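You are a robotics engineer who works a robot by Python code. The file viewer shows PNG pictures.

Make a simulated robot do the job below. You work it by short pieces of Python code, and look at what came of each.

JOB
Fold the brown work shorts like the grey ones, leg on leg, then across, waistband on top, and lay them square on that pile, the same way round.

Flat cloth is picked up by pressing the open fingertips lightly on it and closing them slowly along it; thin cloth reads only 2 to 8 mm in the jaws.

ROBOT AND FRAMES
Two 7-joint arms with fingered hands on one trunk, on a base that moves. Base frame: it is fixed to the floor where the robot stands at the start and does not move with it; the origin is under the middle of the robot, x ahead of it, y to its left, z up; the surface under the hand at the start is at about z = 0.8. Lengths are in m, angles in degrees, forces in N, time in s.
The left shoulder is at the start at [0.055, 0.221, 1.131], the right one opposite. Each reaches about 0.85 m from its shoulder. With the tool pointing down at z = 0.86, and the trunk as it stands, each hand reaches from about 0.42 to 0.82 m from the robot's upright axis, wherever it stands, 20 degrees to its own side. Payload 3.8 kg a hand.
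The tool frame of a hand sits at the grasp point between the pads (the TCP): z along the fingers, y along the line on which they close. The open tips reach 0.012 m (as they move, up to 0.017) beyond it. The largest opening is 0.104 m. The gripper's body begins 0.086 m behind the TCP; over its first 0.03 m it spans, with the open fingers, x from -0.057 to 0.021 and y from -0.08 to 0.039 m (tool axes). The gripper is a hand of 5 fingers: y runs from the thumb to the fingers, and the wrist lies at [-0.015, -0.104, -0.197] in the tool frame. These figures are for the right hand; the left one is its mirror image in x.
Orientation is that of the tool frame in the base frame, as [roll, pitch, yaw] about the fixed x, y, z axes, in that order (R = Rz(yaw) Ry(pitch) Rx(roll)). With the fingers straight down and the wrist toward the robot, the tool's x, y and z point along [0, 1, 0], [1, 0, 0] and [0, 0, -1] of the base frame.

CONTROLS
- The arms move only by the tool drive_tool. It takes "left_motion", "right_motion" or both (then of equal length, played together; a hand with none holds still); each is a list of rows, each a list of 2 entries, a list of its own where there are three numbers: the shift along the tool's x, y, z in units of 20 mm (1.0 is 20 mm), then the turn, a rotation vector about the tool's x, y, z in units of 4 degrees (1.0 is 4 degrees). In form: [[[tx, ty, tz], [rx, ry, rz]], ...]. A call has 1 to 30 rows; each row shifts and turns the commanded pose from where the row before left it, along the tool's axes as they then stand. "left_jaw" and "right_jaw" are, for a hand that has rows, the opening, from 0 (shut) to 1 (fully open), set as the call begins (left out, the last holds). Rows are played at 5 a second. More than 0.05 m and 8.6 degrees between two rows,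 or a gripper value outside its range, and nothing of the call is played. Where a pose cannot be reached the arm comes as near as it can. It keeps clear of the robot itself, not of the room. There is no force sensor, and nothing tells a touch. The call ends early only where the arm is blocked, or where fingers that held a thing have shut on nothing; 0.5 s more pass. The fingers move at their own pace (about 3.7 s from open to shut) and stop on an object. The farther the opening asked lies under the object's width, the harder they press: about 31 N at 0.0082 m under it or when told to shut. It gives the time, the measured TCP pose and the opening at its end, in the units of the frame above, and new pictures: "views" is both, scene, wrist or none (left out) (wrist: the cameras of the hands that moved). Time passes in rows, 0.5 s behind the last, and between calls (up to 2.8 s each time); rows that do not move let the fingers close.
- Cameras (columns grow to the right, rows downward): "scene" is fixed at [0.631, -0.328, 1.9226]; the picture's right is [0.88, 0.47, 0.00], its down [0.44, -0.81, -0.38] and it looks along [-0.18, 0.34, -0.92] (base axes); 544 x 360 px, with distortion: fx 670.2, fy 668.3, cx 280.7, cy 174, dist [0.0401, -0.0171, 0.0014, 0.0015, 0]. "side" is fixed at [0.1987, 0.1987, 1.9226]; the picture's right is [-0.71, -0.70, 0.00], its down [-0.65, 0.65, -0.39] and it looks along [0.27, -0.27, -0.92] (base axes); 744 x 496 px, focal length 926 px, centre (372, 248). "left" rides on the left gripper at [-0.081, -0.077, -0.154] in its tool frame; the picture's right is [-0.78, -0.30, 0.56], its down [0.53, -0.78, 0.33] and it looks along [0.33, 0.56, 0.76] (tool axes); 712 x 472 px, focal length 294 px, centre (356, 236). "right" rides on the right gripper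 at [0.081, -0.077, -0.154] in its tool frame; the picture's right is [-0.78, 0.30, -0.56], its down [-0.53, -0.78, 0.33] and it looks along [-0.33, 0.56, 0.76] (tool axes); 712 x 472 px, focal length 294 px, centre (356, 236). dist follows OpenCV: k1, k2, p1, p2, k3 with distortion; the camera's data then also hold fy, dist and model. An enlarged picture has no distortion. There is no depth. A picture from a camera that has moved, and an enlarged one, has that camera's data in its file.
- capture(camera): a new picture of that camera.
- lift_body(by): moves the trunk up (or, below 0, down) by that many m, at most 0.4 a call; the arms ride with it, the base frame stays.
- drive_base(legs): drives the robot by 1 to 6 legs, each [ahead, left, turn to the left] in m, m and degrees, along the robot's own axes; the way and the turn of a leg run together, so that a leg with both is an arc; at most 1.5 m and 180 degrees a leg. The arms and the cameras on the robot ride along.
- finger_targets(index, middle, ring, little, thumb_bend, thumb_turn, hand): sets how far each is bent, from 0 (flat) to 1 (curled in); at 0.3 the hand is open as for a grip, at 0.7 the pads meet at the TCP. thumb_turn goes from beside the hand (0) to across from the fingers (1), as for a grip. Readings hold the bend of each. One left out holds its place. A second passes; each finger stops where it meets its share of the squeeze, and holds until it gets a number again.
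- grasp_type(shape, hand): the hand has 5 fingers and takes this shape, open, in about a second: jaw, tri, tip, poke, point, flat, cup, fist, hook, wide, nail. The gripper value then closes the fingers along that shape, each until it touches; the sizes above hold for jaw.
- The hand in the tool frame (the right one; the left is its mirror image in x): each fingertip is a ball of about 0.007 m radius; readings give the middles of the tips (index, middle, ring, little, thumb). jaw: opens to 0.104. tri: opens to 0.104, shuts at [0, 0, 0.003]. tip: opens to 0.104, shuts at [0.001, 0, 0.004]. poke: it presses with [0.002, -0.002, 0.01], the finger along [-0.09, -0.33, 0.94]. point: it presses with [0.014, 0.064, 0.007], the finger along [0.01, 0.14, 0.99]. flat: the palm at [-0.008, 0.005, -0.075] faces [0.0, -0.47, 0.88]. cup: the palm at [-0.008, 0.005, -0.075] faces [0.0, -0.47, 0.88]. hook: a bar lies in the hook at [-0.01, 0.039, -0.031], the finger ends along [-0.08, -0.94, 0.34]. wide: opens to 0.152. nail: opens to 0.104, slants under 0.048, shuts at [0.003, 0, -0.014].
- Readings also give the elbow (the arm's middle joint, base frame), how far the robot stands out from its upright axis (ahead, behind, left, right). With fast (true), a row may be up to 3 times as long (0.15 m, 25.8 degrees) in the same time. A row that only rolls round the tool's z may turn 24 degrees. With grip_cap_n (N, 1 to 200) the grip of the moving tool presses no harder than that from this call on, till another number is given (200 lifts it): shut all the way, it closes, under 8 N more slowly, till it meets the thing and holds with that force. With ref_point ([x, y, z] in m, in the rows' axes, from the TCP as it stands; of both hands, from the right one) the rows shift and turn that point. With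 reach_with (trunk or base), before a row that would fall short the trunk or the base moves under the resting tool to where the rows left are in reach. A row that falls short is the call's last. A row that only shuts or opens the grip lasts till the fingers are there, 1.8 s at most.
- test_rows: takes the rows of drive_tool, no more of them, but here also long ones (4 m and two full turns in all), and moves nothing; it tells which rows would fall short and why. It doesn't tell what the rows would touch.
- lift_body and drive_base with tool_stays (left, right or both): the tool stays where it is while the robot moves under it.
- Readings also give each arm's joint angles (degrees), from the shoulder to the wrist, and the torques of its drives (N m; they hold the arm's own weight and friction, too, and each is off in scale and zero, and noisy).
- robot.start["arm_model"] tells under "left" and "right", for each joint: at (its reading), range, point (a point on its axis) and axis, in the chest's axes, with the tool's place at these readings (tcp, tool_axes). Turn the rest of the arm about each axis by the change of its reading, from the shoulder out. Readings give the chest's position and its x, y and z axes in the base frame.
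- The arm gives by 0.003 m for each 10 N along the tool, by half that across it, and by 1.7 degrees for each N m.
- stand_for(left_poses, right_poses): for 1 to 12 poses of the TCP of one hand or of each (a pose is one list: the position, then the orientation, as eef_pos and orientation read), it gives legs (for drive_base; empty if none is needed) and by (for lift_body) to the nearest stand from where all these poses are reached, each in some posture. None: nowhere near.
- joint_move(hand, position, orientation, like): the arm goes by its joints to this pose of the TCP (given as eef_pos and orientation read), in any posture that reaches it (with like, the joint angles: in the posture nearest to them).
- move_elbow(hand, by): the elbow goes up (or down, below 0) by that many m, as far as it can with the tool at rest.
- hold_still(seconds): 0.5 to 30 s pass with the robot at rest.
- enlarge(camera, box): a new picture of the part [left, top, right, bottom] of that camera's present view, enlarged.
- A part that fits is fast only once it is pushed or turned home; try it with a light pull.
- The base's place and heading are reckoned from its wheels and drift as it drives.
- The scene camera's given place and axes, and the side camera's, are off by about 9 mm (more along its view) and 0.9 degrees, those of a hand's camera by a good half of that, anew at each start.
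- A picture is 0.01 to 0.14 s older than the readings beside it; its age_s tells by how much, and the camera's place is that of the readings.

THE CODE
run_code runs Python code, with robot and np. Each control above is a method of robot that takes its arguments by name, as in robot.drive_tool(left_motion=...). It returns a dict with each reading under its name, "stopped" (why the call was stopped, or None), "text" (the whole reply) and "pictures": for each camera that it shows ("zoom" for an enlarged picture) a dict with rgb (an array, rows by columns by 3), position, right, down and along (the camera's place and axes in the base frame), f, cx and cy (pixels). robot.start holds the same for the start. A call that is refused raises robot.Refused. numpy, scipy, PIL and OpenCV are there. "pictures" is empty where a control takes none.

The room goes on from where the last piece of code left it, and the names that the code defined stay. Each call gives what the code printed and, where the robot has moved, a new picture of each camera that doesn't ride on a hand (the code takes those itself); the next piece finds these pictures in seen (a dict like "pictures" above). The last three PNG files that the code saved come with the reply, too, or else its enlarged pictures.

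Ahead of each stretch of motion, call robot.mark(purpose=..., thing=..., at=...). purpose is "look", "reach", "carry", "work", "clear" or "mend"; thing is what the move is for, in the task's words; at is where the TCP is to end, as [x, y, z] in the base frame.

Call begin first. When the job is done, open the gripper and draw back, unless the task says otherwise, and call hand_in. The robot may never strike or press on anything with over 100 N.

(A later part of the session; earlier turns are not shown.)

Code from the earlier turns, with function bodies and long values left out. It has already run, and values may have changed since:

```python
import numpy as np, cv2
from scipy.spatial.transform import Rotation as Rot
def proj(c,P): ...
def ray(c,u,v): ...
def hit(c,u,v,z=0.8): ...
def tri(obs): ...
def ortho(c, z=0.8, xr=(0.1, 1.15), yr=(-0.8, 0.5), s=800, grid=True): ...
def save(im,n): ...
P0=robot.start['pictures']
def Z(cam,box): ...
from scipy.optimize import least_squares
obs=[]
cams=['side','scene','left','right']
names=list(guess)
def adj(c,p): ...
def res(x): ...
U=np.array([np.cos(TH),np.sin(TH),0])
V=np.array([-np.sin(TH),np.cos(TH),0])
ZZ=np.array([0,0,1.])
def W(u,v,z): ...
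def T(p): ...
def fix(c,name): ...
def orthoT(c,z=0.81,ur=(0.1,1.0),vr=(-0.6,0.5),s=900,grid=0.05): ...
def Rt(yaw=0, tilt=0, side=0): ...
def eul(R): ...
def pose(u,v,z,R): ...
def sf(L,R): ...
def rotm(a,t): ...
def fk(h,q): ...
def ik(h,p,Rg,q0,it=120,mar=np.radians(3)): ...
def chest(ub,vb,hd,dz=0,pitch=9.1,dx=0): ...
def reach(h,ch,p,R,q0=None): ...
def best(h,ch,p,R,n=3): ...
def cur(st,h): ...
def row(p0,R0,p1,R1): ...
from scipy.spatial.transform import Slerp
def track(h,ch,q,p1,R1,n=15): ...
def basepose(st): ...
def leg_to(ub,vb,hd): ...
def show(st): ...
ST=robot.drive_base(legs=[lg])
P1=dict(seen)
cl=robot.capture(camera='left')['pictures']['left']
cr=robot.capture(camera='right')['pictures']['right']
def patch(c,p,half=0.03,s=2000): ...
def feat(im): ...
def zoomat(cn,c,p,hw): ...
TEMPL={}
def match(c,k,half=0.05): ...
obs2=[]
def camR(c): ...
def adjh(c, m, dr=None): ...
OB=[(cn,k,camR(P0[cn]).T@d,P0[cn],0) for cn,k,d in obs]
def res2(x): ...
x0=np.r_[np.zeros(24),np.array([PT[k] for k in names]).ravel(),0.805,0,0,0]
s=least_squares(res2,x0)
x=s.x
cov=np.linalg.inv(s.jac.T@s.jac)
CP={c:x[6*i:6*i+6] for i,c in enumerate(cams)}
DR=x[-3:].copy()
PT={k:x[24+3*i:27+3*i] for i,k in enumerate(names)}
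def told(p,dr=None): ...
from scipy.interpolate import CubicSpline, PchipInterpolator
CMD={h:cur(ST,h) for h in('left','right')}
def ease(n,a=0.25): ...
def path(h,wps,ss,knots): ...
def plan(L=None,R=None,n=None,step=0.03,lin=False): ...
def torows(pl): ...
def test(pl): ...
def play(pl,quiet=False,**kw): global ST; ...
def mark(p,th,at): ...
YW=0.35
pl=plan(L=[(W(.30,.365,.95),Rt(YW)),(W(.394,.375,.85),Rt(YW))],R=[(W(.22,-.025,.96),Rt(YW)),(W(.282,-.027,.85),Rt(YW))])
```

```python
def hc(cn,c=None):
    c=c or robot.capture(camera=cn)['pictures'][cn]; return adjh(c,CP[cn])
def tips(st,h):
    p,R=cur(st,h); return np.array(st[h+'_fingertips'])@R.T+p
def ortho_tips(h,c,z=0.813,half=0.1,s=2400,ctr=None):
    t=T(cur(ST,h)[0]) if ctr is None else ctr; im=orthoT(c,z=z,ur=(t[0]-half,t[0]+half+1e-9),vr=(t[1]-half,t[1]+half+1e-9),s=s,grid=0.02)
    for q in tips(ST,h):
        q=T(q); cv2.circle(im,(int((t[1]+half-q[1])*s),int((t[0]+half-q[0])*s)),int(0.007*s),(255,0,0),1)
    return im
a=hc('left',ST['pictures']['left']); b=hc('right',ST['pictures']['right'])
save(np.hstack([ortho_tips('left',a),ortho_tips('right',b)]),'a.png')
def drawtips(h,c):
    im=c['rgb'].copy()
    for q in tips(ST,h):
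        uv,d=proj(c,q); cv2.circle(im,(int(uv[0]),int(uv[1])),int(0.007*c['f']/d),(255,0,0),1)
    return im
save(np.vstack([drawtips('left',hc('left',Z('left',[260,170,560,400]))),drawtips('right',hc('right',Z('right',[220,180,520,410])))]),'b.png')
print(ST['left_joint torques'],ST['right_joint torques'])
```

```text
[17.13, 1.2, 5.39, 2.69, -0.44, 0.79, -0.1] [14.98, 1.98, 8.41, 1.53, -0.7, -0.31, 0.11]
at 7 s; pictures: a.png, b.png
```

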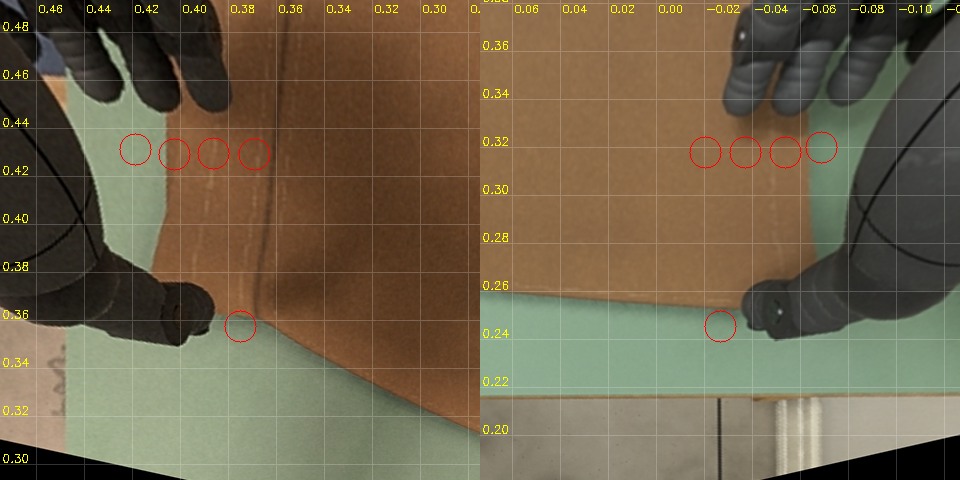

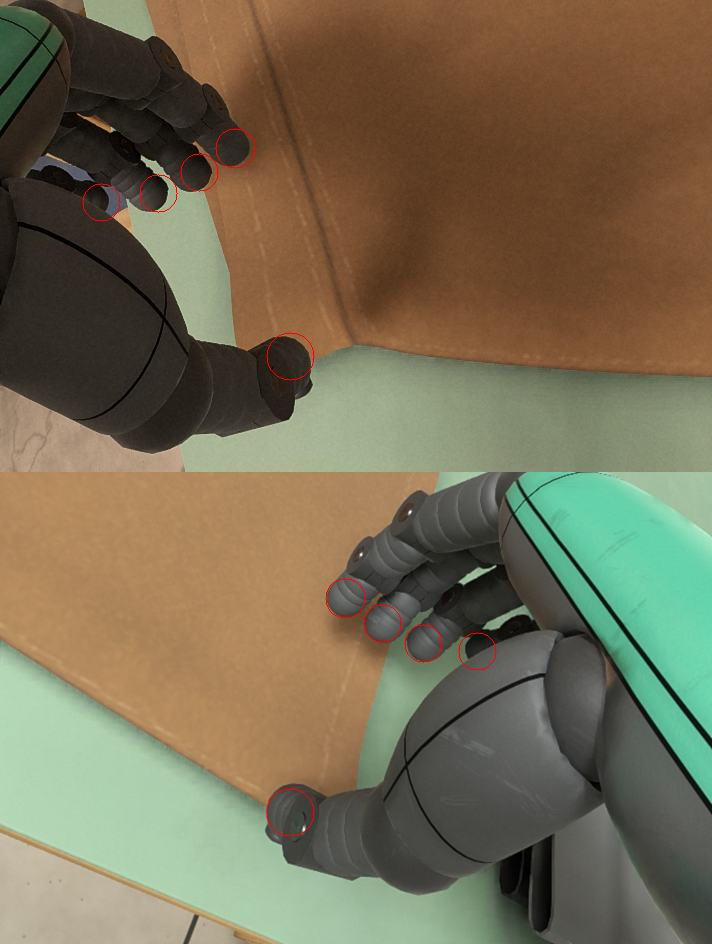

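```python
def brief(st,hs=('left','right')):
    for h in hs:
        e=cur(st,h)[0]-CMD[h][0]
        print(h,'cmdz %.4f'%CMD[h][0][2],'err',(T(e)*1000).round(1),'rot',np.degrees(Rot.from_matrix(CMD[h][1].T@cur(st,h)[1]).as_rotvec()).round(1),'w',st[h+'_grip_width'],'tipz',[round(t[2]*1000,1) for t in st[h+'_fingertips']],'tq',st[h+'_joint torques'])
play(plan(L=[(W(.395,.375,.829),Rt(YW))],R=[(W(.287,-.027,.829),Rt(YW))],n=4),quiet=True); brief(ST)
play(plan(L=[(W(.395,.375,.824),Rt(YW))],R=[(W(.287,-.027,.824),Rt(YW))],n=2),quiet=True); brief(ST)
def pair(boxL=[260,170,560,400],boxR=[220,180,520,410],n='a.png'):
    save(np.vstack([Z('left',boxL)['rgb'],Z('right',boxR)['rgb']]),n)
pair()
```

```text
left cmdz 0.8290 err [-0.2 -0.2  0.4] rot [0.2 0.1 0. ] w 0.057 tipz [3.8, 4.1, -0.3, -12.5, 3.6] tq [17.36, 1.46, 5.12, 2.1, -0.41, 0.64, -0.14]
right cmdz 0.8290 err [0.2 0.1 0.2] rot [-0.1  0.1 -0. ] w 0.057 tipz [4.1, 3.5, -0.1, -11.7, 2.7] tq [14.85, 1.0, 8.19, 1.12, -0.67, -0.27, 0.07]
left cmdz 0.8240 err [-0.2  0.4  0.3] rot [0.2 0.1 0. ] w 0.057 tipz [3.8, 4.1, -0.3, -12.5, 3.6] tq [17.47, 0.53, 5.23, 2.23, -0.31, 0.91, -0.2]
right cmdz 0.8240 err [0.2 0.3 0.4] rot [-0.1  0.1 -0. ] w 0.057 tipz [4.1, 3.5, -0.1, -11.7, 2.7] tq [14.92, 1.32, 8.14, 1.44, -0.59, -0.34, 0.05]
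at 9 s; pictures: scene, side, a.png
```

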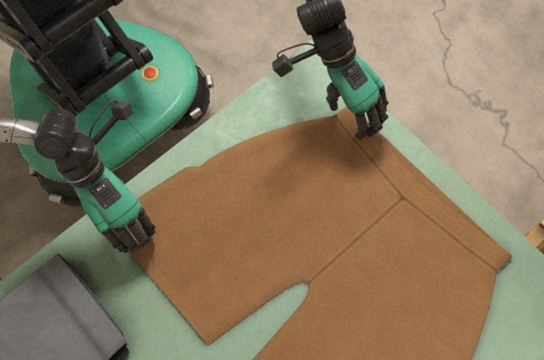

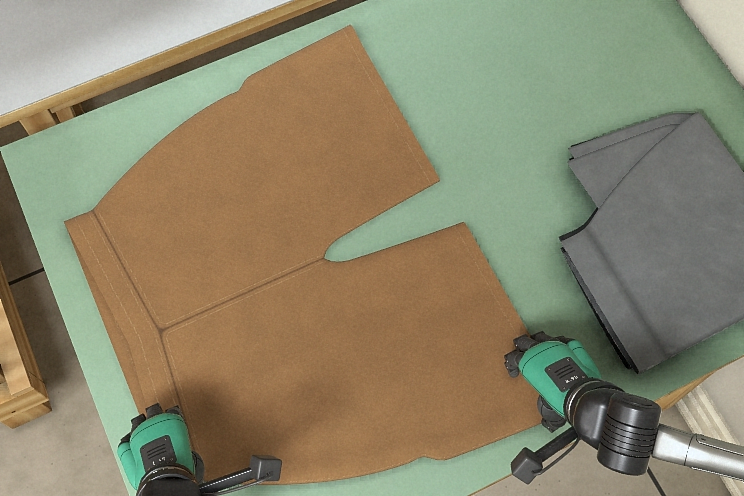

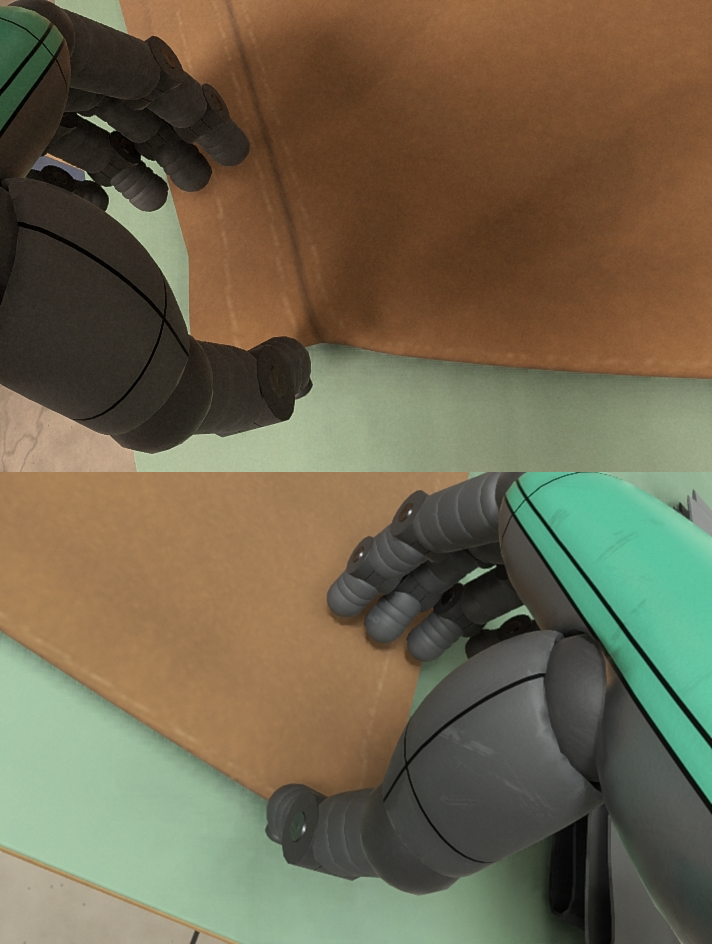

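```python
def press(hs,zmin,dz=0.003,thr=0.0011):
    base={h:(cur(ST,h)[0]-CMD[h][0])[2] for h in hs}; tq={h:ST[h+'_joint torques'][0] for h in hs}; act=list(hs)
    while act:
        kw={('L' if h=='left' else 'R'):[(CMD[h][0]-dz*ZZ,CMD[h][1])] for h in act}
        play(plan(n=1,**kw),quiet=True); brief(ST,act)
        act=[h for h in act if (cur(ST,h)[0]-CMD[h][0])[2]-base[h]<thr and tq[h]-ST[h+'_joint torques'][0]<2.2 and CMD[h][0][2]-dz>zmin]
press(['left','right'],0.806)
pair()
```

```text
left cmdz 0.8210 err [ 0.1  0.5 -0.1] rot [0.2 0.1 0. ] w 0.057 tipz [3.8, 4.1, -0.3, -12.5, 3.6] tq [17.55, 0.45, 5.38, 2.5, -0.3, 0.82, -0.13]
right cmdz 0.8210 err [ 0.2  0.1 -0.2] rot [-0.2  0.1 -0. ] w 0.057 tipz [4.1, 3.5, -0.1, -11.7, 2.7] tq [15.13, 2.01, 8.35, 1.65, -0.63, -0.23, 0.09]
left cmdz 0.8180 err [-0.7 -0.   0.2] rot [0.2 0.1 0. ] w 0.057 tipz [3.8, 4.1, -0.3, -12.5, 3.6] tq [17.35, 1.12, 5.38, 2.44, -0.43, 0.71, -0.08]
right cmdz 0.8180 err [-0.3 -0.1  0.2] rot [-0.2  0.1 -0. ] w 0.0568 tipz [4.1, 3.5, -0.1, -11.7, 2.7] tq [14.89, 1.44, 8.02, 1.65, -0.61, -0.32, 0.05]
left cmdz 0.8150 err [-1.   0.6  0.4] rot [0.2 0.1 0. ] w 0.057 tipz [3.8, 4.1, -0.3, -12.5, 3.6] tq [17.23, 0.36, 5.33, 2.52, -0.29, 0.86, -0.19]
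right cmdz 0.8150 err [ 0.3 -0.1  2.1] rot [-0.5  0.1 -0. ] w 0.0566 tipz [4.4, 3.7, -0.1, -11.7, 2.7] tq [12.81, 1.78, 6.76, 1.68, -0.35, -0.21, 0.05]
left cmdz 0.8120 err [-1.1  0.8  0.1] rot [0.2 0.1 0. ] w 0.057 tipz [3.8, 4.1, -0.3, -12.5, 3.6] tq [17.32, 0.56, 4.91, 2.04, -0.44, 0.89, -0.14]
left cmdz 0.8090 err [-0.5  0.4  0.4] rot [0.2 0.1 0. ] w 0.0568 tipz [3.8, 4.1, -0.3, -12.5, 3.6] tq [17.07, 0.58, 4.79, 1.33, -0.37, 0.79, -0.17]
at 12 s; pictures: scene, side, a.png
```

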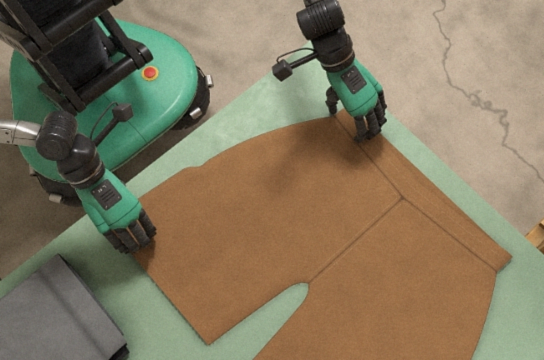

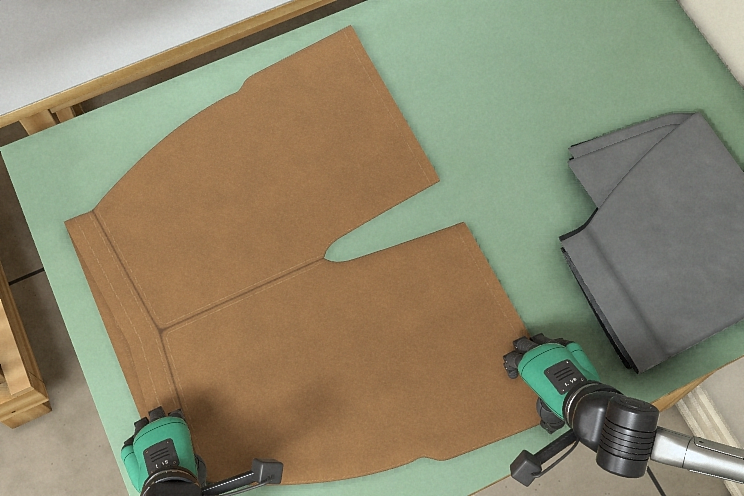

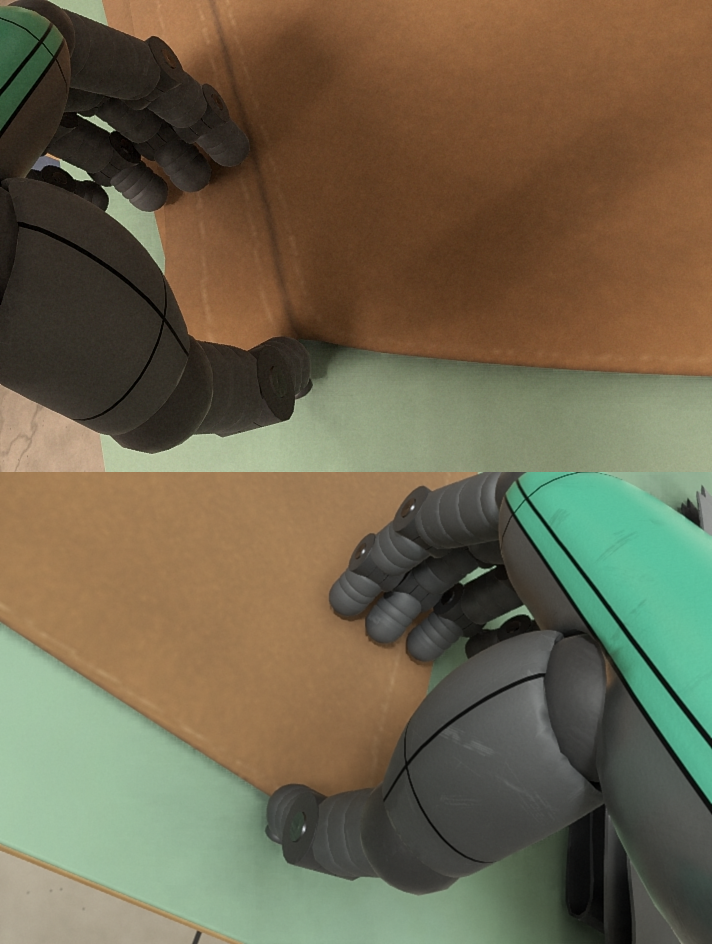

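```python
play(plan(n=1,L=[(CMD['left'][0]-0.0035*ZZ,CMD['left'][1])],R=[(CMD['right'][0]-0.0005*ZZ,CMD['right'][1])]),quiet=True); brief(ST)
def hold(n,hs=('left','right')): return {h:[CMD[h]]*n for h in hs}
e=(cur(ST,'left')[0]-CMD['left'][0])[2]
if e>0.0012:
    play(hold(11),quiet=True,left_jaw=0,right_jaw=0); brief(ST); print(ST['left_fingertips'],ST['right_fingertips'])
pair()
```

```text
left cmdz 0.8055 err [-0.5  0.4  3. ] rot [-0.1  0.1  0.1] w 0.0568 tipz [3.8, 4.1, -0.3, -12.5, 3.6] tq [14.98, 0.83, 3.88, 2.02, -0.01, 0.39, -0.08]
right cmdz 0.8145 err [-0.2 -0.1  2.8] rot [-0.5  0.1 -0. ] w 0.0568 tipz [4.4, 3.6, -0.1, -11.7, 2.7] tq [13.26, 1.33, 6.7, 1.21, -0.3, -0.15, 0.03]
left cmdz 0.8055 err [-0.6 -1.1  4.6] rot [-0.1 -0.   0.1] w 0.0 tipz [5.3, 3.7, -0.1, -12.1, 4.4] tq [14.02, 1.9, 3.45, 0.08, -0.44, -0.04, -0.26]
right cmdz 0.8145 err [-0.3  0.3  3.5] rot [-0.5  0.2 -0. ] w 0.0 tipz [4.9, 2.7, 0.3, -12.2, 2.5] tq [12.37, 1.42, 6.01, 1.41, -0.15, 0.04, 0.0]
[[-0.006, 0.007, 0.0053], [0.0099, 0.0074, 0.0037], [0.0289, 0.0001, -0.0001], [0.0426, 0.0019, -0.0121], [-0.0002, -0.0089, 0.0044]] [[0.0056, 0.0079, 0.0049], [-0.0104, 0.0056, 0.0027], [-0.0277, -0.0007, 0.0003], [-0.0436, 0.0018, -0.0122], [0.0025, -0.007, 0.0025]]
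at 18 s; pictures: scene, side, a.png
```

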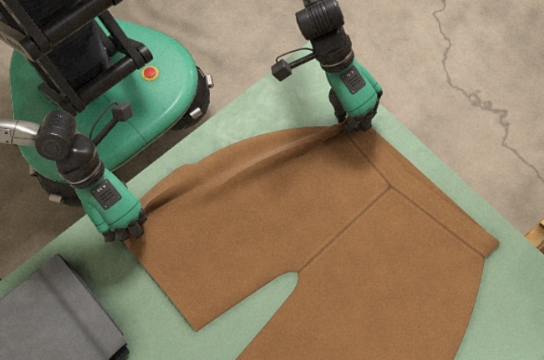

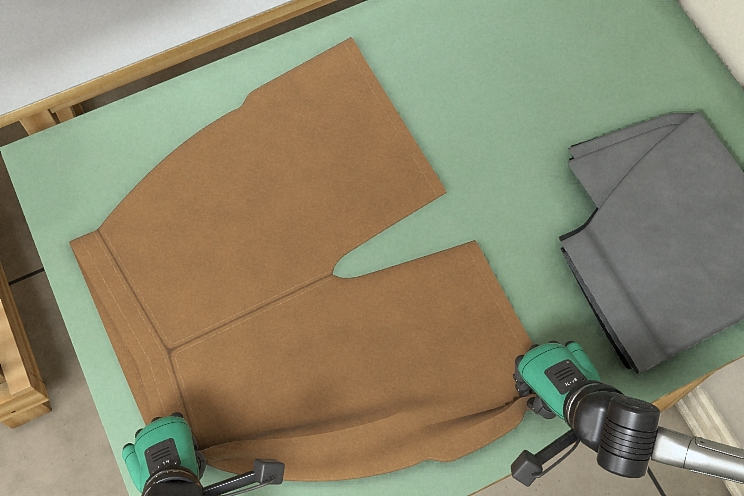

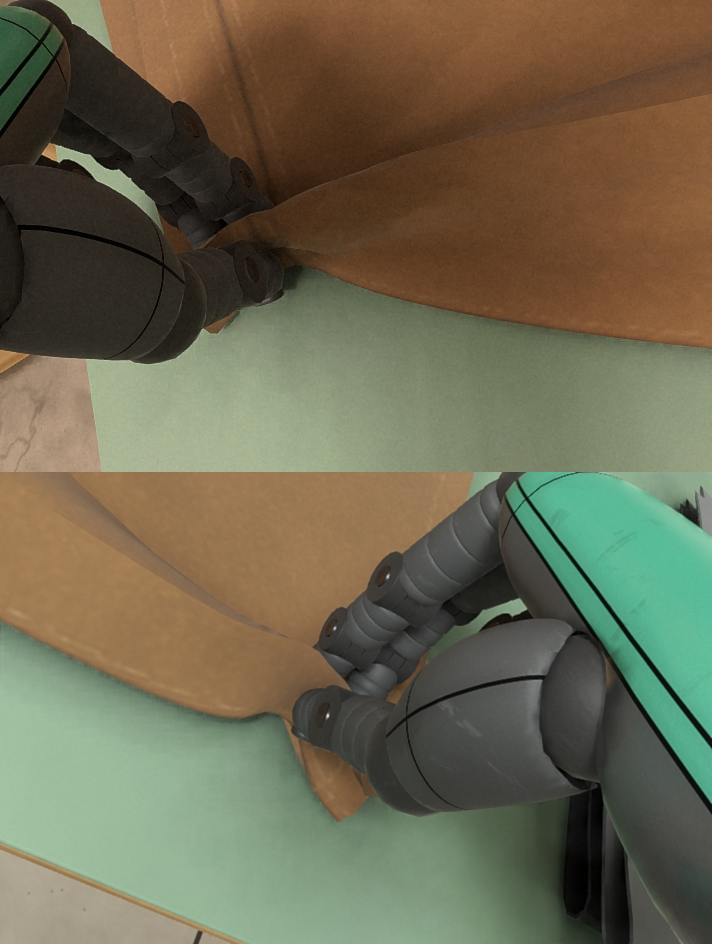

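```python
def top(c=None,n='b.png',z=0.806,ur=(0.1,0.95),vr=(-0.55,0.5),s=900):
    c=c or robot.capture(camera='side')['pictures']['side']; im=orthoT(fix(c,'side'),z=z,ur=ur,vr=vr,s=s); save(im,n); return im
top(n='c.png')
pl=plan(L=[(W(.392,.375,.835),Rt(YW)),(W(.345,.375,.875),Rt(YW))],R=[(W(.284,-.027,.845),Rt(YW)),(W(.24,-.027,.895),Rt(YW))],step=0.015)
print(test(pl))
mark('work','brown work shorts, draw nearer and fold leg on leg',W(.13,-.027,.93))
play(pl,views='wrist'); print(ST['left_fingertips'],ST['right_fingertips'])
save(np.vstack([ST['pictures']['left']['rgb'],ST['pictures']['right']['rgb']]),'a.png'); top()
```

```text
every row is in reach
t 19.9 stopped None base [-0.32   0.153  0.6  ] out [0.72, 0.35, 0.47, 0.52]
left [0.3447 0.375  0.8753] [-1.8e+02 -1.0e-01  7.1e+01] w 0.0 elbow [-0.05  0.55  1.05] q [75.8, 40.9, -64.9, 81.2, 48.8, -66.1, 38.8]
right [ 0.2399 -0.0264  0.895 ] [-179.7    0.    71.1] w 0.0 elbow [-0.08 -0.29  1.09] q [84.5, 57.0, -79.3, 111.2, -128.7, 70.3, -121.4]
  err left [-0.3 -0.   0.3] rot 0.1
  err right [-0.1  0.6 -0. ] rot 0.3
[[-0.006, 0.007, 0.0053], [0.0099, 0.0074, 0.0037], [0.0289, 0.0001, -0.0001], [0.0426, 0.0019, -0.0121], [-0.0002, -0.0089, 0.0044]] [[0.0056, 0.0079, 0.0049], [-0.0104, 0.0056, 0.0027], [-0.0277, -0.0007, 0.0003], [-0.0436, 0.0018, -0.0122], [0.0025, -0.007, 0.0025]]
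at 20 s; pictures: scene, side, c.png, a.png, b.png
```

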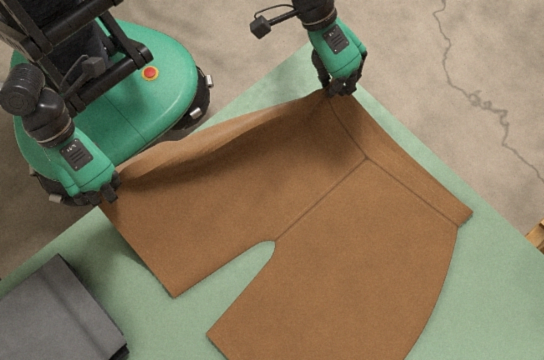

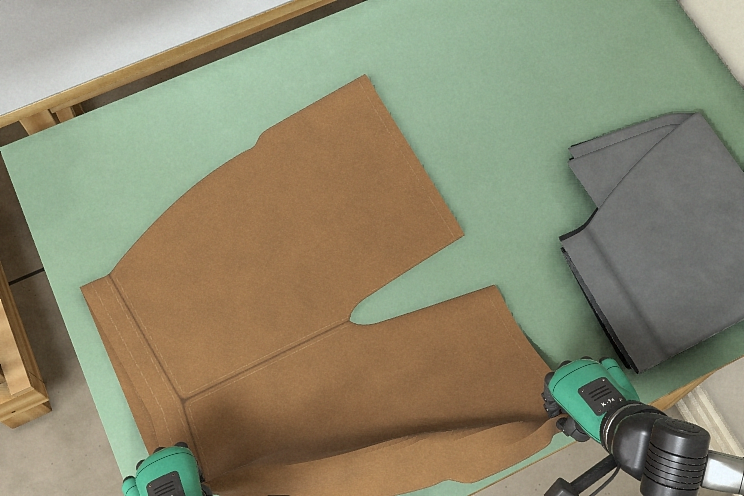

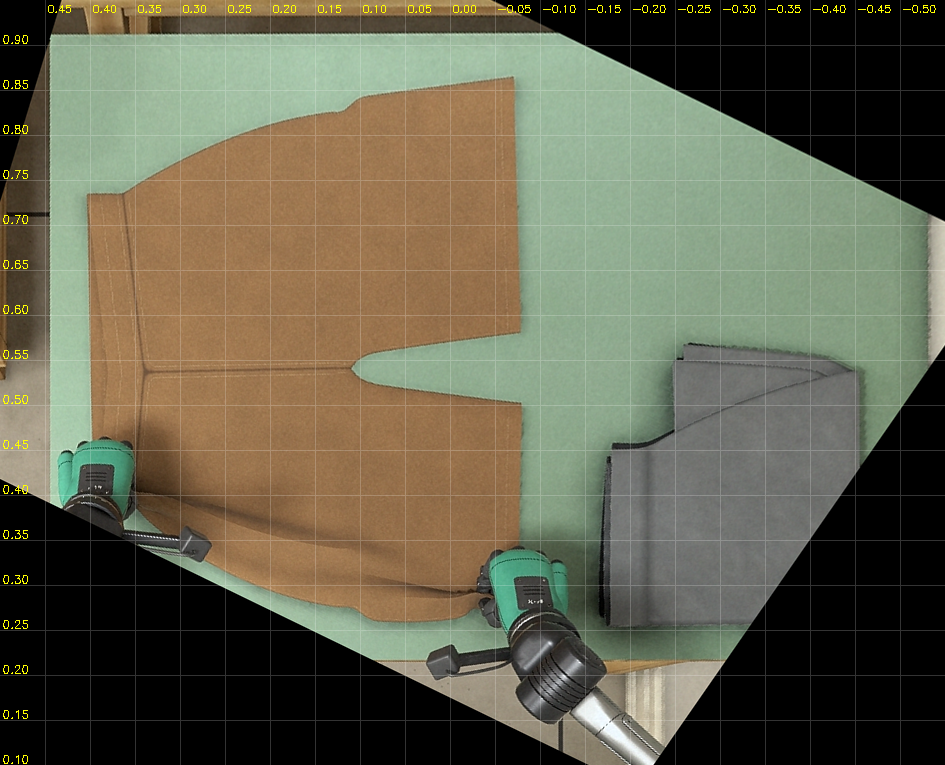

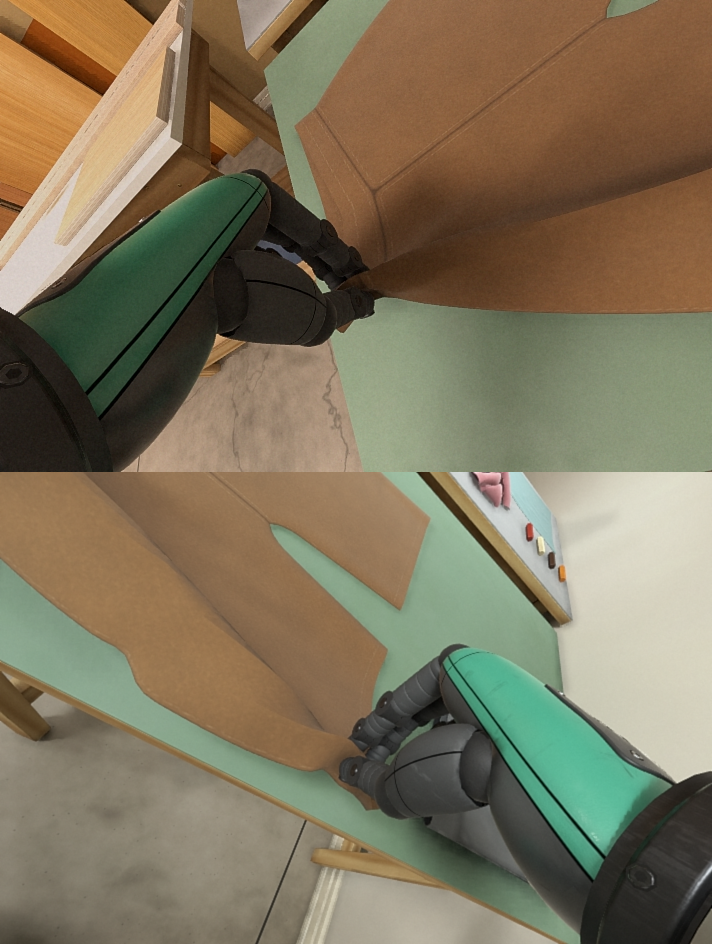

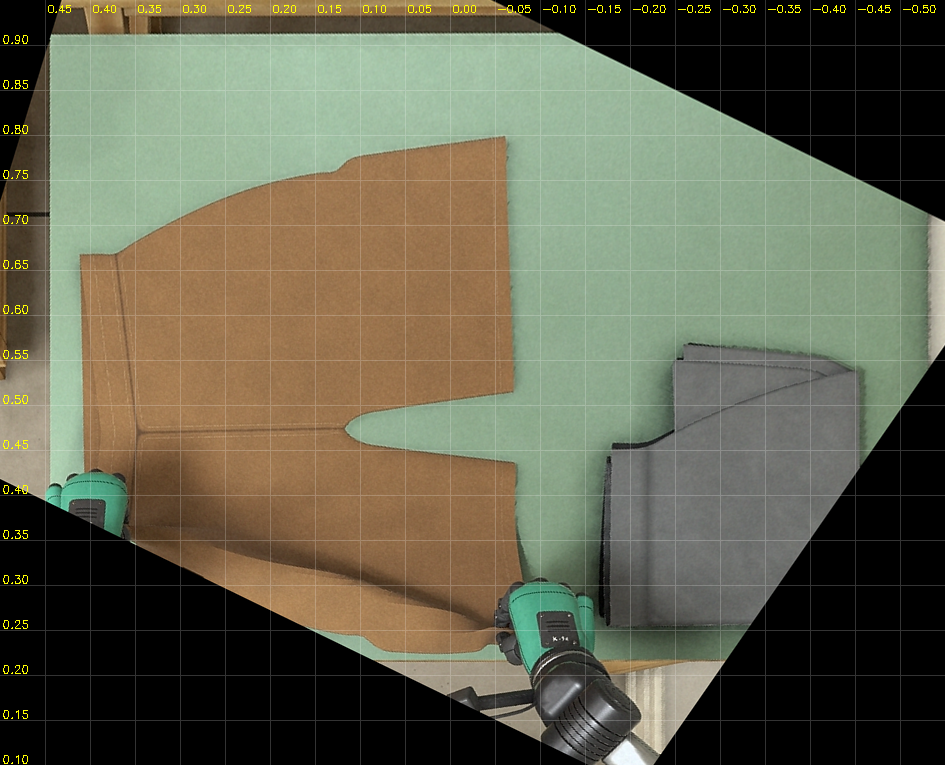

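```python
plA=plan(L=[(W(.255,.370,.885),Rt(YW))],R=[(W(.152,-.032,.922),Rt(YW))],step=0.018)
keep=dict(CMD)
for h in plA: CMD[h]=plA[h][-1]
plB=plan(L=[(W(.312,.370,.925),Rt(YW)),(W(.385,.370,.938),Rt(YW,-5))],R=[(W(.268,-.032,1.015),Rt(YW)),(W(.398,-.032,1.038),Rt(YW,-5))],step=0.028)
CMD.update(keep)
pl={h:plA[h]+plB[h] for h in plA}
print(len(pl['left']),test(pl))
play(pl,views='wrist')
save(np.vstack([ST['pictures']['left']['rgb'],ST['pictures']['right']['rgb']]),'a.png'); top()
```

```text
20 every row is in reach
t 24.8 stopped None base [-0.32   0.153  0.6  ] out [0.77, 0.35, 0.42, 0.39]
left [0.3849 0.3698 0.9378] [-1.752e+02  1.000e-01  7.080e+01] w 0.0 elbow [-0.01  0.5   1.08] q [86.1, 29.5, -62.9, 61.2, 55.5, -73.1, 27.2]
right [ 0.398  -0.0319  1.0382] [-174.8   -0.2   70.8] w 0.0 elbow [ 0.01 -0.16  1.16] q [102.8, 25.3, -73.7, 51.3, -112.1, 77.1, -154.7]
  err left [-0.1 -0.2 -0.2] rot 0.3
  err right [-0.   0.1  0.2] rot 0.3
at 26 s; pictures: scene, side, a.png, b.png
```

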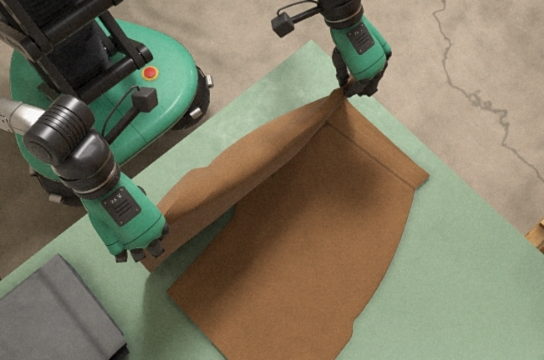

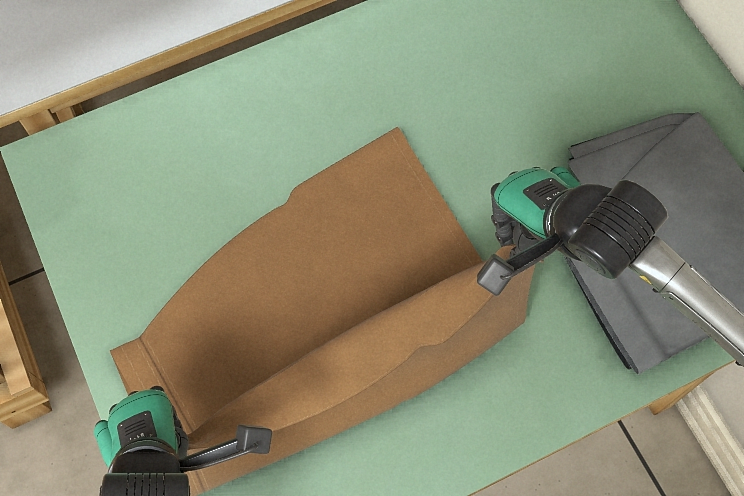

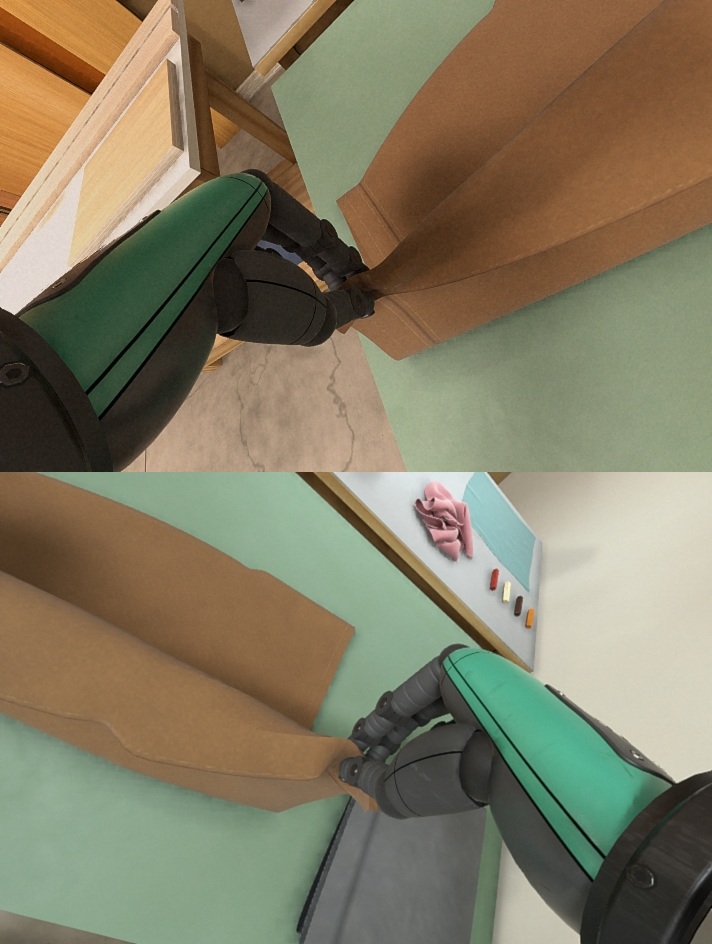

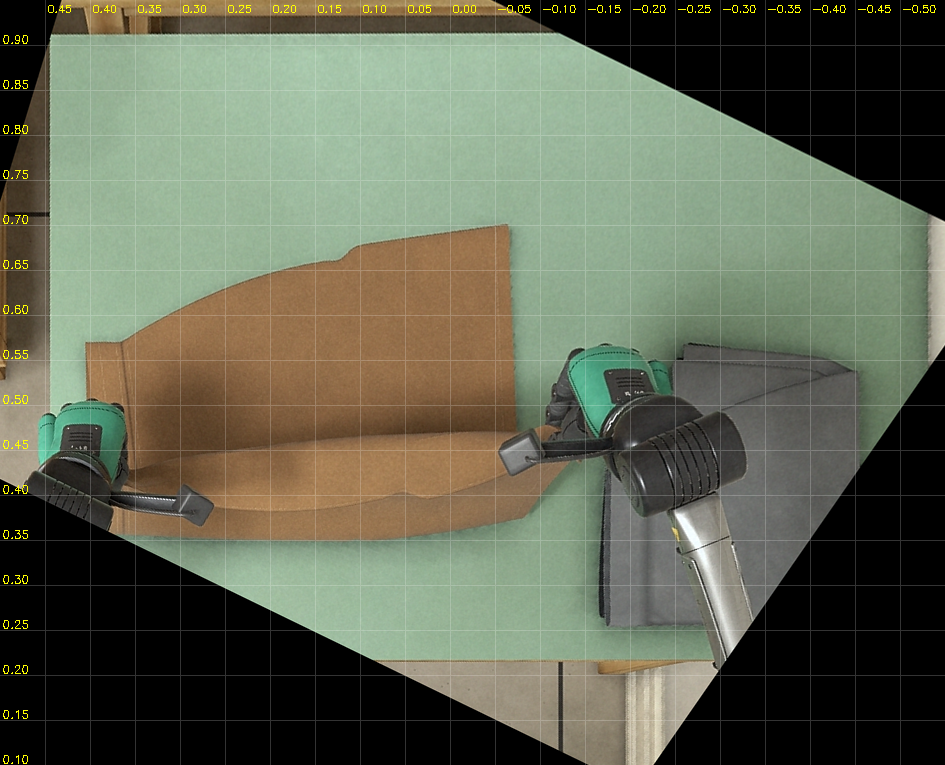

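```python
sc=fix(seen['scene'],'scene')
save(orthoT(sc,z=0.2,ur=(-0.4,0.4),vr=(-0.4,0.7),s=700,grid=0.1),'a.png')
save(np.hstack([orthoT(adjh(cl,CP['left'],DR),z=0.0,ur=(-0.1,0.7),vr=(-0.1,0.8),s=600,grid=0.1),orthoT(adjh(cr,CP['right'],DR),z=0.0,ur=(-0.1,0.7),vr=(-0.7,0.8),s=600,grid=0.1)]),'b.png')
save(np.vstack([cl['rgb'],cr['rgb']]),'c.png')
```

```text
at 26 s; pictures: a.png, b.png, c.png
```

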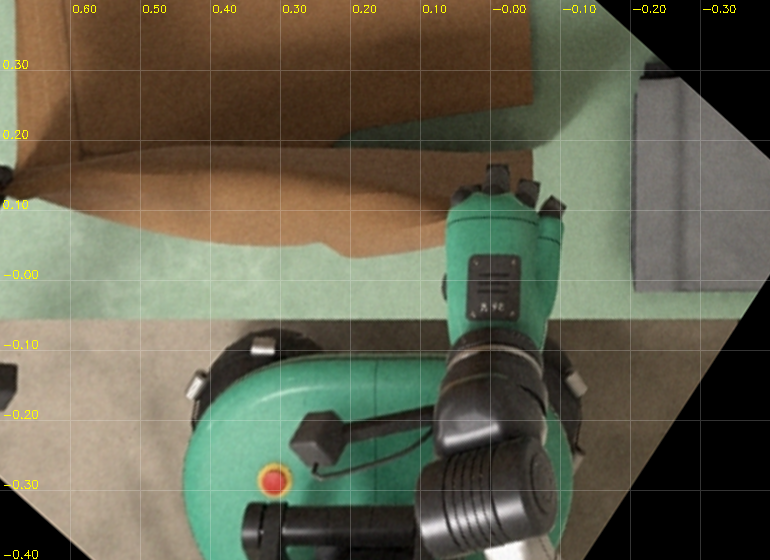

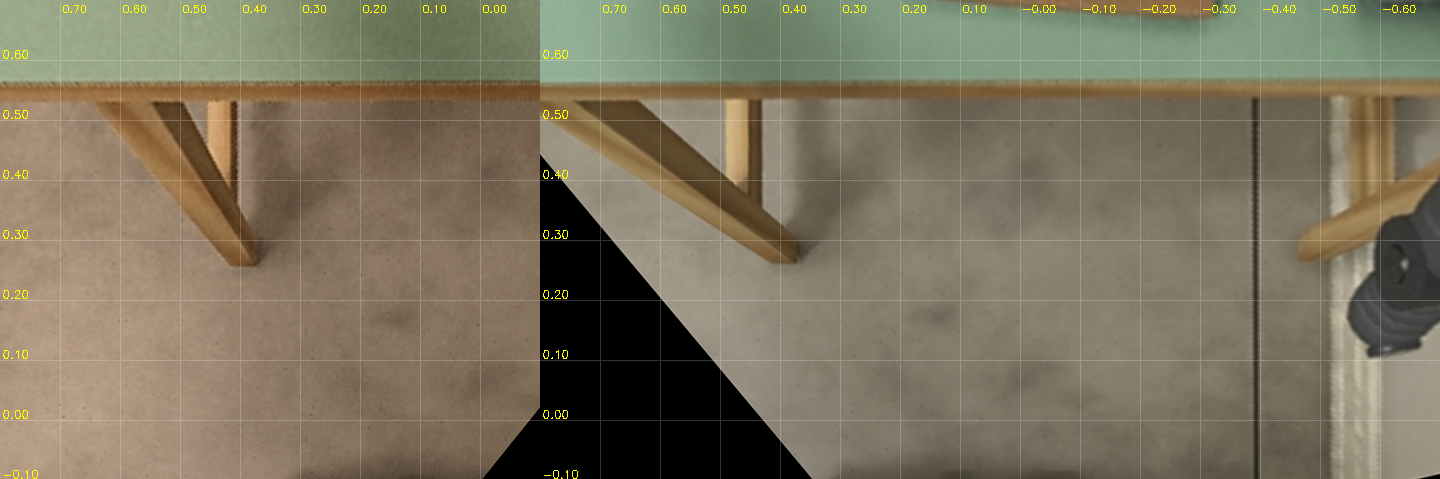

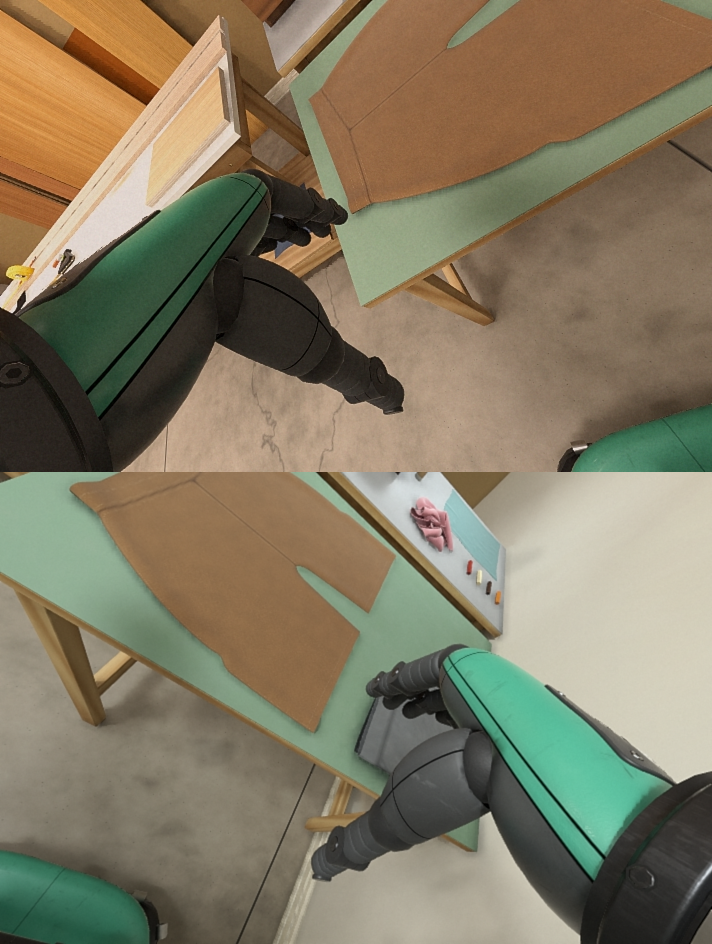

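```python
mark('work','brown work shorts, fold leg on leg',W(.62,-.025,.845))
ST=robot.drive_base(legs=[[0.25,0,0]],tool_stays='both'); show(ST)
for h in CMD: print(h,(T(cur(ST,h)[0]-CMD[h][0])*1000).round(1))
top()
a=hc('left'); b=hc('right')
save(np.hstack([orthoT(a,z=0.806,ur=(0.1,0.95),vr=(-0.1,0.5),s=900),orthoT(b,z=0.806,ur=(0.1,0.95),vr=(-0.3,0.3),s=900)]),'a.png')
```

```text
t 31.1 stopped None base [-0.069  0.161  0.7  ] out [0.52, 0.39, 0.56, 0.54]
left [0.3877 0.369  0.9385] [-1.752e+02  1.000e-01  7.100e+01] w 0.0 elbow [0.11 0.64 1.08] q [72.5, 68.4, -59.1, 130.7, 59.1, -83.5, 58.3]
right [ 0.4006 -0.0326  1.0382] [-1.75e+02 -1.00e-01  7.07e+01] w 0.0 elbow [ 0.14 -0.31  1.14] q [98.1, 64.4, -67.9, 124.5, -105.9, 91.2, -122.2]
left [ 2.7 -1.   0.5]
right [ 2.6 -0.6  0.2]
at 32 s; pictures: scene, side, b.png, a.png
```

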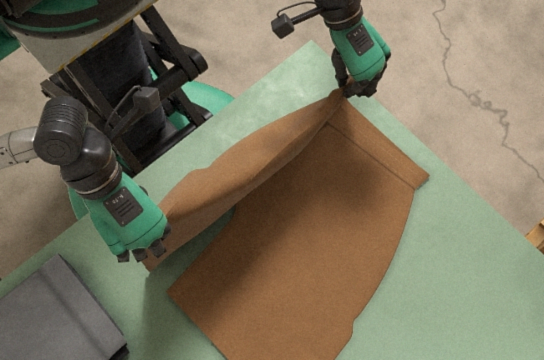

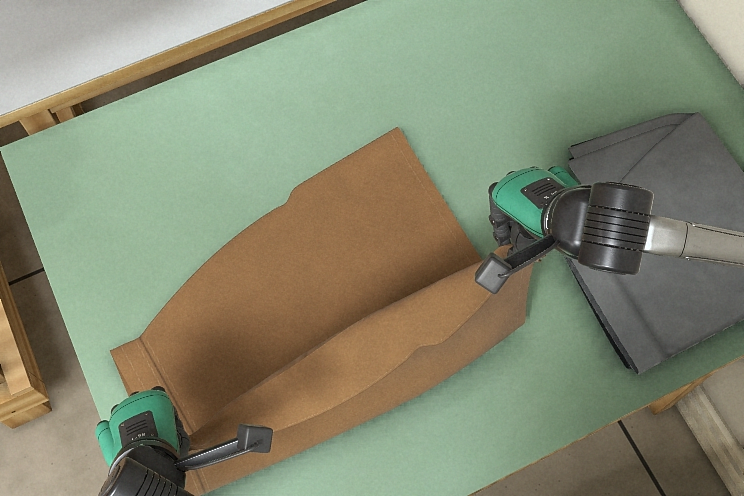

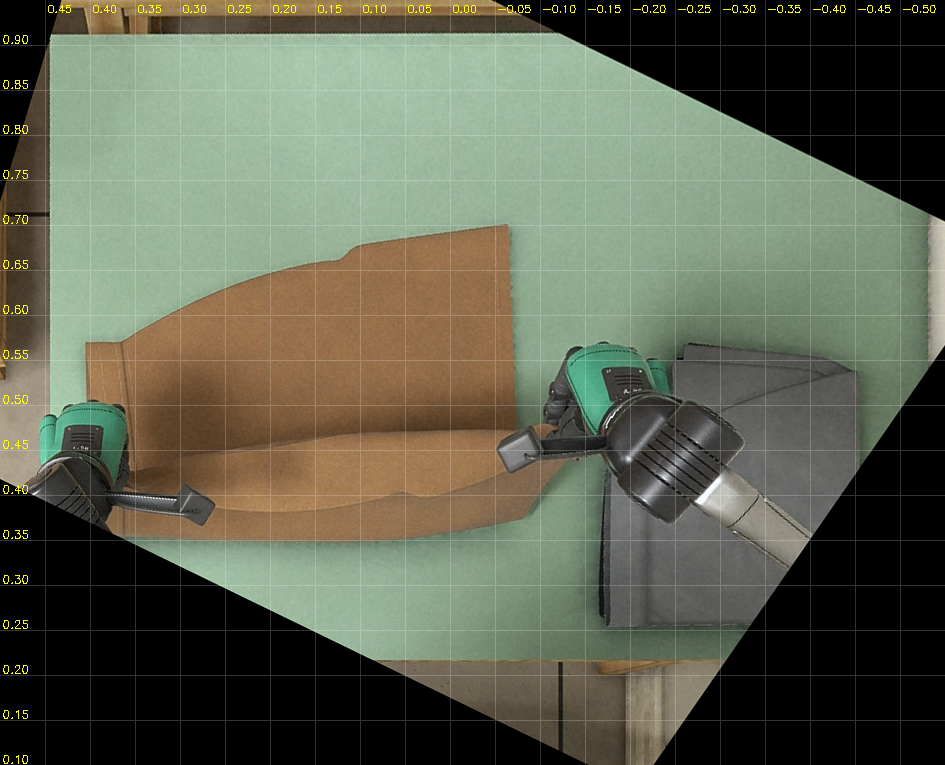

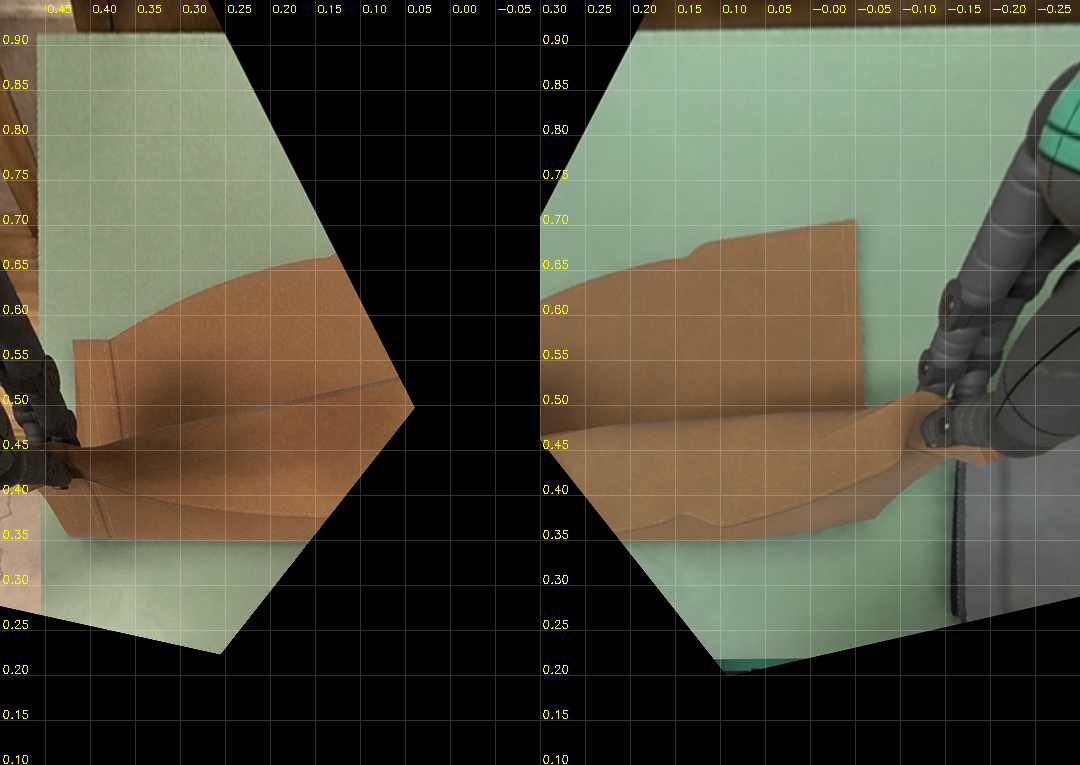

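```python
for h in CMD: CMD[h]=cur(ST,h)
for tl in(-25,-18,-12):
    pl=plan(L=[(W(.455,.377,.905),Rt(YW,-15)),(W(.505,.383,.84),Rt(YW,-28))],R=[(W(.535,-.022,.968),Rt(YW,tl*0.6)),(W(.630,-.014,.845),Rt(YW,tl))],step=0.024)
    print(tl,len(pl['left']),test(pl))
```

```text
-25 17 right hand would fall short: row 16, 17 (row 16: joint 7 at its end (1 is at the shoulder); short by 0.005 m and 0.0 degrees; the last pose is in reach with the trunk moved by -0.15 m; with reach_with the robot looks for a place from which the rows are in reach)
-18 17 every row is in reach
-12 17 every row is in reach
at 32 s; pictures: scene, side
```

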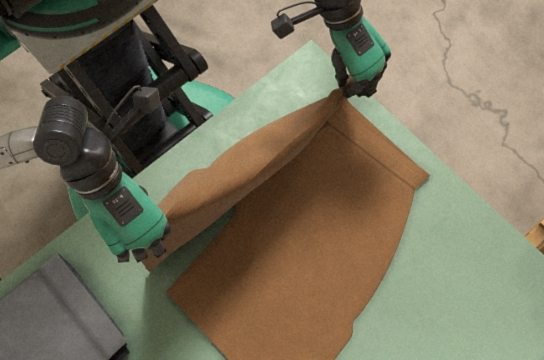

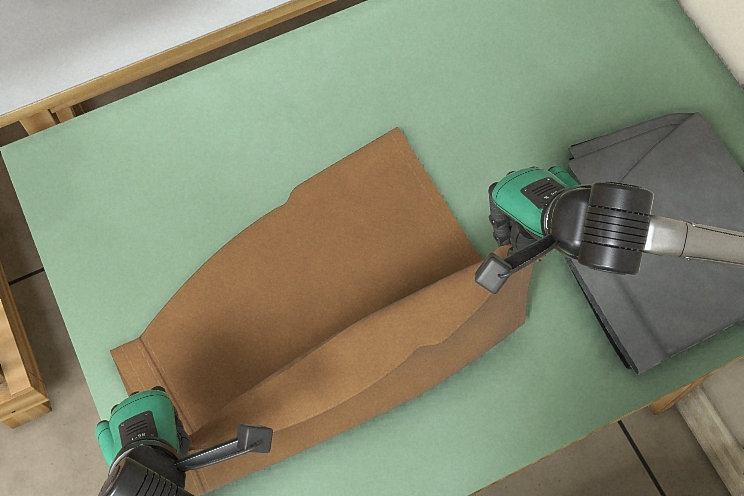

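```python
pl=plan(L=[(W(.455,.377,.905),Rt(YW,-15)),(W(.505,.383,.842),Rt(YW,-28))],R=[(W(.535,-.022,.968),Rt(-3,-11)),(W(.630,-.014,.85),Rt(-6,-18))],step=0.024)
print(test(pl))
play(pl,views='wrist')
save(np.vstack([ST['pictures']['left']['rgb'],ST['pictures']['right']['rgb']]),'a.png'); top(ur=(0.25,0.8),vr=(-0.2,0.5),s=1400)
```

```text
every row is in reach
t 35.8 stopped None base [-0.069  0.161  0.7  ] out [0.76, 0.39, 0.46, 0.36]
left [0.5052 0.3824 0.842 ] [-152.1    0.2   71. ] w 0.0 elbow [0.21 0.55 1.05] q [75.7, 39.4, -64.6, 76.9, 65.5, -87.5, 32.3]
right [ 0.6301 -0.0141  0.8499] [-1.621e+02 -1.000e-01  6.460e+01] w 0.0 elbow [ 0.28 -0.12  1.09] q [88.9, 18.1, -77.6, 40.4, -112.5, 71.6, -150.4]
  err left [ 0.2 -0.6  0. ] rot 0.2
  err right [ 0.1 -0.1 -0.1] rot 0.1
at 36 s; pictures: scene, side, a.png, b.png
```

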